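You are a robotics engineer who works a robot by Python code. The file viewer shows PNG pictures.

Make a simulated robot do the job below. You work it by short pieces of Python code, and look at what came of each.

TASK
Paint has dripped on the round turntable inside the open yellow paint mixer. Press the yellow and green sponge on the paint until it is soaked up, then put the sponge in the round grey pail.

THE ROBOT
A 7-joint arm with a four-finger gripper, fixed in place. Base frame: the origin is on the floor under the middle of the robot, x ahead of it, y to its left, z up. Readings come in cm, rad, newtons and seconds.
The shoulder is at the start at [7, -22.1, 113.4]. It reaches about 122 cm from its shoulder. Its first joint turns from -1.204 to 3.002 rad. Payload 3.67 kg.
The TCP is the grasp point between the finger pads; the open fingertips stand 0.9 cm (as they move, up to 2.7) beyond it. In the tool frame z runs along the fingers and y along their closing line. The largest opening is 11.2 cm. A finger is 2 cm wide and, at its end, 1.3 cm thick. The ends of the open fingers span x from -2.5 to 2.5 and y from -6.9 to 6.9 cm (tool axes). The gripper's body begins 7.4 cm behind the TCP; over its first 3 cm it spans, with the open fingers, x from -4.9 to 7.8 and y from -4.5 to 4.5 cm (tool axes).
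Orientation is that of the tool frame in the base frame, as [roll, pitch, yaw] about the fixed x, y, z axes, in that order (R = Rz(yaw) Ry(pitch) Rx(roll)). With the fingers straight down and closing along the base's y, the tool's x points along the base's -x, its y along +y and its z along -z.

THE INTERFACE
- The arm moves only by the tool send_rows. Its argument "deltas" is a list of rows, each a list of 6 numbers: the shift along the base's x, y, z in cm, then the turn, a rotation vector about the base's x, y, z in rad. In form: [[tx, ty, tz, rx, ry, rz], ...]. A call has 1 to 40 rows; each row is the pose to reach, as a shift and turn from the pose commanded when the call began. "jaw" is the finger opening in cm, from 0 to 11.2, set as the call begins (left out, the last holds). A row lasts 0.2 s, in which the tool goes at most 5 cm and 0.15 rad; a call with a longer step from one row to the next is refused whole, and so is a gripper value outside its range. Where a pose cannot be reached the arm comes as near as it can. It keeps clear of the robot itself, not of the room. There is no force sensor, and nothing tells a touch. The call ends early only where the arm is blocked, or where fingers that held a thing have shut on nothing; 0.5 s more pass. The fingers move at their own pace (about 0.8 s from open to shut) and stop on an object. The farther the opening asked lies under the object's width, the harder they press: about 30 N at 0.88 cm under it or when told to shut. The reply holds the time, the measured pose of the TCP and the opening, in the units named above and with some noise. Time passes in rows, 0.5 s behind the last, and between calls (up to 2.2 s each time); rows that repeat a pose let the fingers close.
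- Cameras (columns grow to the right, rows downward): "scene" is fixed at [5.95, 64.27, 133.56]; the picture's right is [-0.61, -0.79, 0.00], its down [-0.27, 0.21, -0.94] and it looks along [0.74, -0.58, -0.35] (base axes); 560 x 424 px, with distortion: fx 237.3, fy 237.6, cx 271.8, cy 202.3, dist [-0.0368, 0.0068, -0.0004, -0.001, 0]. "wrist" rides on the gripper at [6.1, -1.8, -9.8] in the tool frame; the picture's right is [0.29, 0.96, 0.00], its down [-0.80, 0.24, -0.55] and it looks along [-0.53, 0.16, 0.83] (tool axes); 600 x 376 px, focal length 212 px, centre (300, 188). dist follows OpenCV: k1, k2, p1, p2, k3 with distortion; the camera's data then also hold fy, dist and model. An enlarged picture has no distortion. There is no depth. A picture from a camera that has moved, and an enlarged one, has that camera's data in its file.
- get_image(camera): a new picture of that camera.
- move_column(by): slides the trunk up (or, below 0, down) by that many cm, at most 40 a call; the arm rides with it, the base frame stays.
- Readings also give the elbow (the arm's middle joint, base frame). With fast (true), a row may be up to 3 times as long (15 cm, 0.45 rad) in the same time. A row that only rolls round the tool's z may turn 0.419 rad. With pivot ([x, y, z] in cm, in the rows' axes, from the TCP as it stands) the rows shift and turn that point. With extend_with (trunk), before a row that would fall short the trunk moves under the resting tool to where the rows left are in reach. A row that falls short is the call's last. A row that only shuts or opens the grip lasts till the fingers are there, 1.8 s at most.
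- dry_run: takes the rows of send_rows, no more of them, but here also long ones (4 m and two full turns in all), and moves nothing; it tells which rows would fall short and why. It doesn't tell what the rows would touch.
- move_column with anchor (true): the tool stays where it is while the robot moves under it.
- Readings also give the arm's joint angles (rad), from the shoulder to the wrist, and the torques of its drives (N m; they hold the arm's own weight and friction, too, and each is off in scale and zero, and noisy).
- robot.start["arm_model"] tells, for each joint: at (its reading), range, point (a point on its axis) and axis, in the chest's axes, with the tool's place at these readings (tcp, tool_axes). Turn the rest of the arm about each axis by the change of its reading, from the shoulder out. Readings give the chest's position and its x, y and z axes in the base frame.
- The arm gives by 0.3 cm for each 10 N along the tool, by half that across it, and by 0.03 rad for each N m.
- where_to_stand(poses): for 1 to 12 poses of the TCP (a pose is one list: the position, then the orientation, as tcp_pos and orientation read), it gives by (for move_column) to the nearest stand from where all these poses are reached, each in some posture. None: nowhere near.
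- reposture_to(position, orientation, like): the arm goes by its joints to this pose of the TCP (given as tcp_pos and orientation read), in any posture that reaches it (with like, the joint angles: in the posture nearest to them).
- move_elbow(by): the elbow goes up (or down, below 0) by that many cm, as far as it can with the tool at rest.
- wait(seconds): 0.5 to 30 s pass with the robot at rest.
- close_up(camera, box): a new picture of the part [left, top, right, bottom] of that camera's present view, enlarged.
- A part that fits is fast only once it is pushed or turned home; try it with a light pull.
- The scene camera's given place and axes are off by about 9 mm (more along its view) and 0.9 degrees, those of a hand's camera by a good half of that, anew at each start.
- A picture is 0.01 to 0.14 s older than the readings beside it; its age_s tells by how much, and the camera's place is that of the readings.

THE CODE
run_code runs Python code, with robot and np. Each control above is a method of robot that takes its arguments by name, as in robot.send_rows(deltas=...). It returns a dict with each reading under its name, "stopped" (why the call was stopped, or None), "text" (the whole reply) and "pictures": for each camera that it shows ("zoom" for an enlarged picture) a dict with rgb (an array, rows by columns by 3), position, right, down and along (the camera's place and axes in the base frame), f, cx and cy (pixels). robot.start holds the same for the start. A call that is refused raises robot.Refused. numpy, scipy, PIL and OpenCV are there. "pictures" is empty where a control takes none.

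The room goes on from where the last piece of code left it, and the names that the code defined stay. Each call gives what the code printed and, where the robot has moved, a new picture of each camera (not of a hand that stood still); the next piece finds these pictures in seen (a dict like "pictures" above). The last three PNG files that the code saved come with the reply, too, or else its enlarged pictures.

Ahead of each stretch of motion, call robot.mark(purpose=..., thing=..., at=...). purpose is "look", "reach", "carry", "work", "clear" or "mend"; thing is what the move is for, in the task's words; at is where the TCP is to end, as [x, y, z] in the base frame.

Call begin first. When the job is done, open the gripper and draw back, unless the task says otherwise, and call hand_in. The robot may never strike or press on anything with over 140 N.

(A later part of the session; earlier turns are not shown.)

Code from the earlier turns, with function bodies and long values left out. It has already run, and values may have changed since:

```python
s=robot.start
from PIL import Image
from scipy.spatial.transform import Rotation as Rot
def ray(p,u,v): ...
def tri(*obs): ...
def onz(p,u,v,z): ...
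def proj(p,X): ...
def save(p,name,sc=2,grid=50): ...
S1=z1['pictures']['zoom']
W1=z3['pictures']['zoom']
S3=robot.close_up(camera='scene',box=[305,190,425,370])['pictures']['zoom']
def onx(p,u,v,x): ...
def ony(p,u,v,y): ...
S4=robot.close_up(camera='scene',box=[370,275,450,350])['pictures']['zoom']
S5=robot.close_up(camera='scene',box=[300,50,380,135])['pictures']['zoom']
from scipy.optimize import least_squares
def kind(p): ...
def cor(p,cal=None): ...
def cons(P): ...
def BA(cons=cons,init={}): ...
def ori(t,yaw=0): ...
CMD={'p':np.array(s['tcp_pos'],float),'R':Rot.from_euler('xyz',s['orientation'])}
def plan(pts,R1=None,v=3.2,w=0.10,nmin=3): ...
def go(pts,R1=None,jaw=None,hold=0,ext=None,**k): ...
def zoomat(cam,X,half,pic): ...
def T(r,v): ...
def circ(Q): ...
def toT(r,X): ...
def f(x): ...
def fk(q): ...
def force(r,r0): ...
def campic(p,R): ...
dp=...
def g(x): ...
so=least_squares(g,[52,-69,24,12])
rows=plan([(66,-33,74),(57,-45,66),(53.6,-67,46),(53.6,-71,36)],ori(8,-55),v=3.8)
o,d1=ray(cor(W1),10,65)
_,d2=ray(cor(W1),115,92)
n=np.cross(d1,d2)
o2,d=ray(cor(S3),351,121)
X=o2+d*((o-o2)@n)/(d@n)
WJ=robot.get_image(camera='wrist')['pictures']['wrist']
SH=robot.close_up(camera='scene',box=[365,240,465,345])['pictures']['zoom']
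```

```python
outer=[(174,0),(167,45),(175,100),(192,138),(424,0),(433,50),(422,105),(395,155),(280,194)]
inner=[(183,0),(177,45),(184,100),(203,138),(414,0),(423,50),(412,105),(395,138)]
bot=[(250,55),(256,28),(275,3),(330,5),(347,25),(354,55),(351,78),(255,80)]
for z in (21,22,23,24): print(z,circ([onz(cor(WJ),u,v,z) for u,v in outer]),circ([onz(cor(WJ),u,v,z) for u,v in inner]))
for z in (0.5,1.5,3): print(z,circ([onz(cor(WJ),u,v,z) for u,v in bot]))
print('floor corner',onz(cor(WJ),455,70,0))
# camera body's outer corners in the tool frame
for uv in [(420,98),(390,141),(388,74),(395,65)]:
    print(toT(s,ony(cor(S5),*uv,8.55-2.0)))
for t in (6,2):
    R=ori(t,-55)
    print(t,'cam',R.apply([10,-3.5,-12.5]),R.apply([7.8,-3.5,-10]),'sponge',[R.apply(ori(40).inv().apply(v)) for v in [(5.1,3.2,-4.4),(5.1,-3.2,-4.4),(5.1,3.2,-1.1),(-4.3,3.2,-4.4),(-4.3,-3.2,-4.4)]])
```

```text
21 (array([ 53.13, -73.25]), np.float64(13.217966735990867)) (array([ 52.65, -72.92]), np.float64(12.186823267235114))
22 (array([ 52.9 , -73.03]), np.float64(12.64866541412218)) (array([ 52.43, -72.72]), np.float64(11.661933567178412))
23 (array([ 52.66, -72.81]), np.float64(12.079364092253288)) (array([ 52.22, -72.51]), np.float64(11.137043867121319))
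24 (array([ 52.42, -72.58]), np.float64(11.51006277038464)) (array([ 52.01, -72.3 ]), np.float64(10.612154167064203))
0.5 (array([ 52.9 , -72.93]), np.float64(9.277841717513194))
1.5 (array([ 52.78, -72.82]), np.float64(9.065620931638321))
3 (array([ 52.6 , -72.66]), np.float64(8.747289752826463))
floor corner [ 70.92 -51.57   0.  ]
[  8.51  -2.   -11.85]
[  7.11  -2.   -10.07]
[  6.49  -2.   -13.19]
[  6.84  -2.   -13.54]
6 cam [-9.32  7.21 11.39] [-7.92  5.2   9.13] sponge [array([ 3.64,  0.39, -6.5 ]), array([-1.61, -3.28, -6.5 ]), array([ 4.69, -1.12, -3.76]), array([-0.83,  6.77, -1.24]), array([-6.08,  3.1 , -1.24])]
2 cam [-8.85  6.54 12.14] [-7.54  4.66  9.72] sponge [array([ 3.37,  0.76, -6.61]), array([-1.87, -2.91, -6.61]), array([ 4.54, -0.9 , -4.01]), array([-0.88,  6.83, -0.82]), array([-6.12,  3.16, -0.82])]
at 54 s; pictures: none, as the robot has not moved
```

```python
print(robot.dry_run(deltas=plan([(54.8,-74.7,24),(54.8,-74.7,8)]))['text'])
robot.mark(purpose='carry',thing='yellow and green sponge',at=[54.8,-74.7,8])
r16=go([(54.8,-74.7,24),(54.8,-74.7,8)],v=2.8)
if r16['stopped'] is None and np.linalg.norm(np.array(r16['tcp_pos'])-[54.8,-74.7,8])<1:
    robot.mark(purpose='clear',thing='yellow and green sponge',at=[54.8,-74.7,8])
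    r17=robot.send_rows(deltas=[[0]*6],jaw=7.8);print(r17['text'])
```

```text
every row is in reach
None time: 57.7
tcp_pos: [54.53, -74.73, 8.12]
orientation: [3.134, 0.106, 2.183]
gripper_width: 5.29
joint angles: [1.731, 1.241, 0.412, 1.47, 1.642, 0.531, -1.97]
joint torques: [23.75, -5.23, 15.37, -1.87, -0.45, 0.04, 0.17]
elbow: [25.59, -70.91, 69.96]
joints allow a turn about the tool's z of: [5.76, -1.047]
trunk travel left (down, up): [-15.2, 68.8]
chest position: [-0.07, -0.21, 70.55]
chest axes: [[1.0, 0.0, -0.0001], [0.0, 1.0, 0.004], [0.0001, -0.004, 1.0]]
time: 58.3
tcp_pos: [54.35, -74.7, 8.08]
orientation: [-3.139, 0.106, 2.187]
gripper_width: 7.73
joint angles: [1.731, 1.236, 0.41, 1.468, 1.635, 0.534, -1.962]
joint torques: [24.26, -4.29, 15.17, -1.01, -0.61, 0.09, 0.14]
elbow: [25.59, -70.76, 70.13]
joints allow a turn about the tool's z of: [5.76, -1.047]
trunk travel left (down, up): [-15.2, 68.8]
chest position: [-0.03, -0.47, 70.46]
chest axes: [[1.0, -0.0001, -0.0003], [0.0001, 1.0, 0.005], [0.0003, -0.005, 1.0]]
at 58 s; pictures: scene, wrist
```

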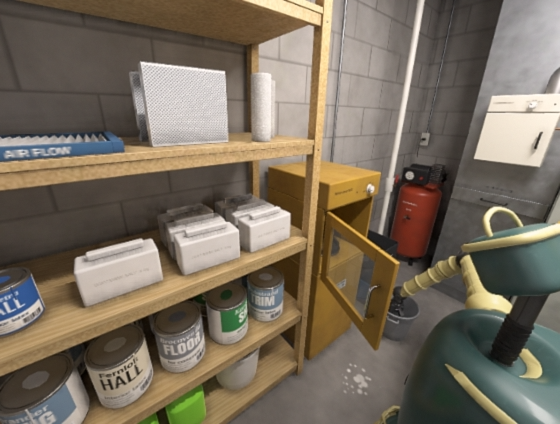

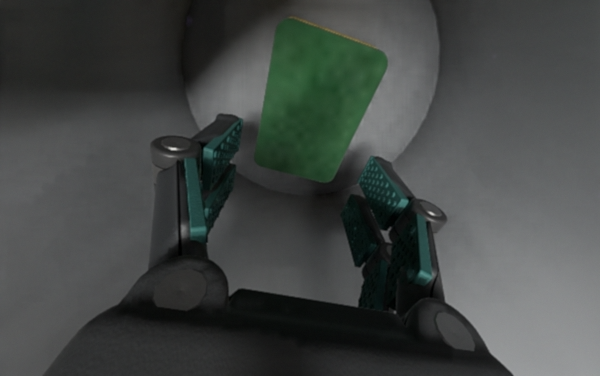

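```python
robot.mark(purpose='clear',thing='round grey pail',at=[54.8,-74.7,42])
r18=go([(54.8,-74.7,42)],v=3.5)
S9=robot.close_up(camera='scene',box=[250,130,450,380])['pictures']['zoom']
Image.fromarray(np.hstack([S1['rgb'],S9['rgb']])).save('a.png')
SG=robot.close_up(camera='scene',box=[318,232,352,262])['pictures']['zoom'];save(SG,'b.png',grid=0)
```

```text
None time: 61.4
tcp_pos: [54.52, -74.63, 42.0]
orientation: [-3.141, 0.108, 2.184]
gripper_width: 7.73
joint angles: [2.41, 1.731, 0.726, 1.785, 1.353, 1.534, -2.079]
joint torques: [13.48, -29.26, 26.48, 2.44, -0.48, -0.06, 0.22]
elbow: [5.05, -74.12, 63.96]
joints allow a turn about the tool's z of: [5.061, -0.873]
trunk travel left (down, up): [-15.2, 68.8]
chest position: [-0.04, -0.5, 70.46]
chest axes: [[1.0, 0.0, -0.0002], [0.0, 1.0, 0.0053], [0.0002, -0.0053, 1.0]]
at 61 s; pictures: scene, wrist, a.png, b.png
```

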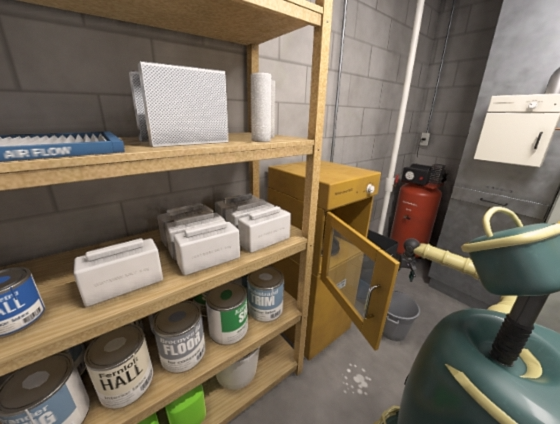

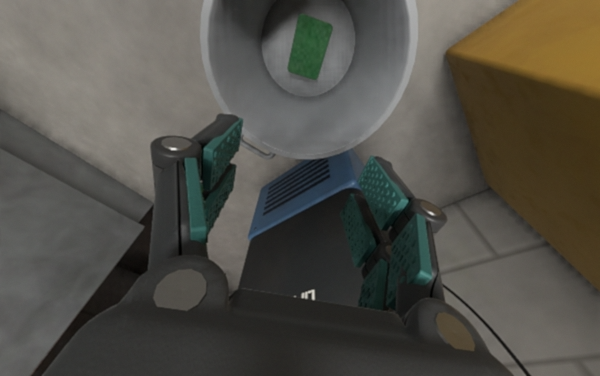

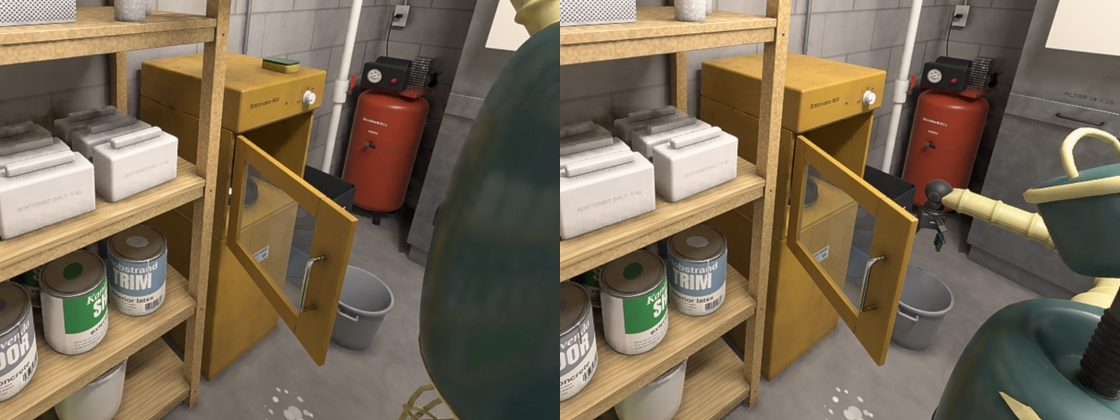

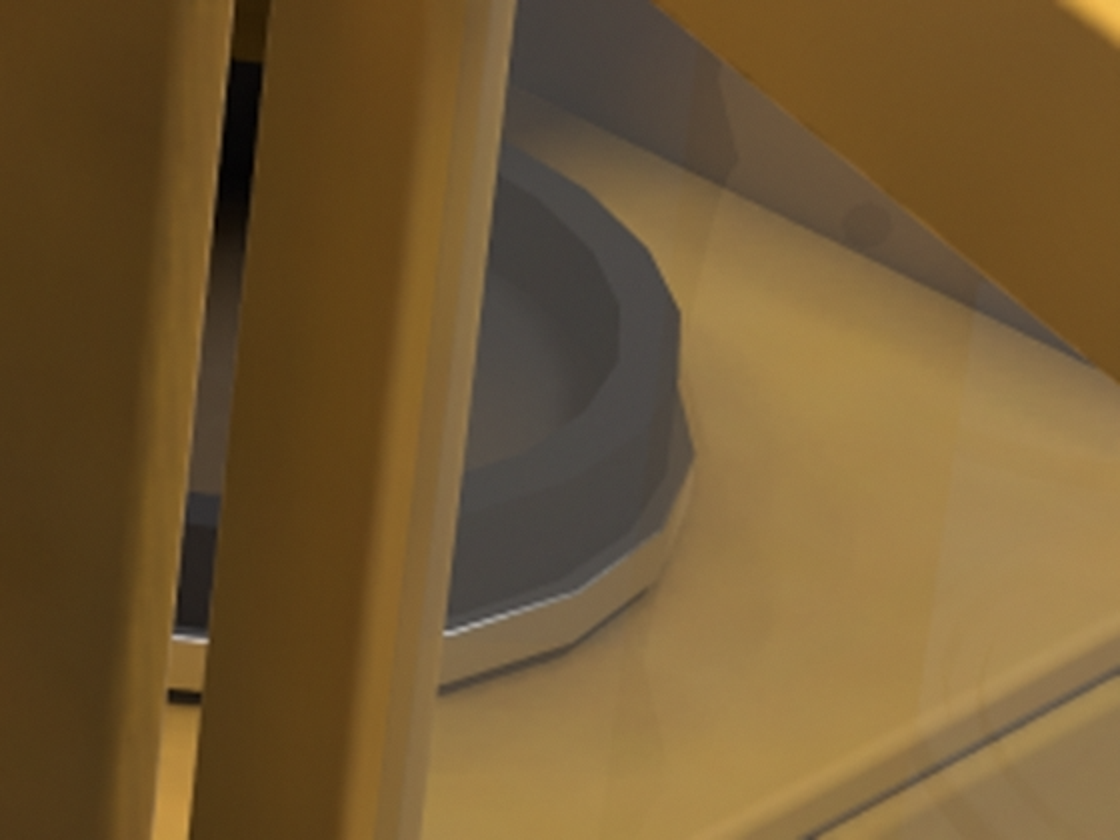

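Request:
hand_in()

```text
Handed in.
```

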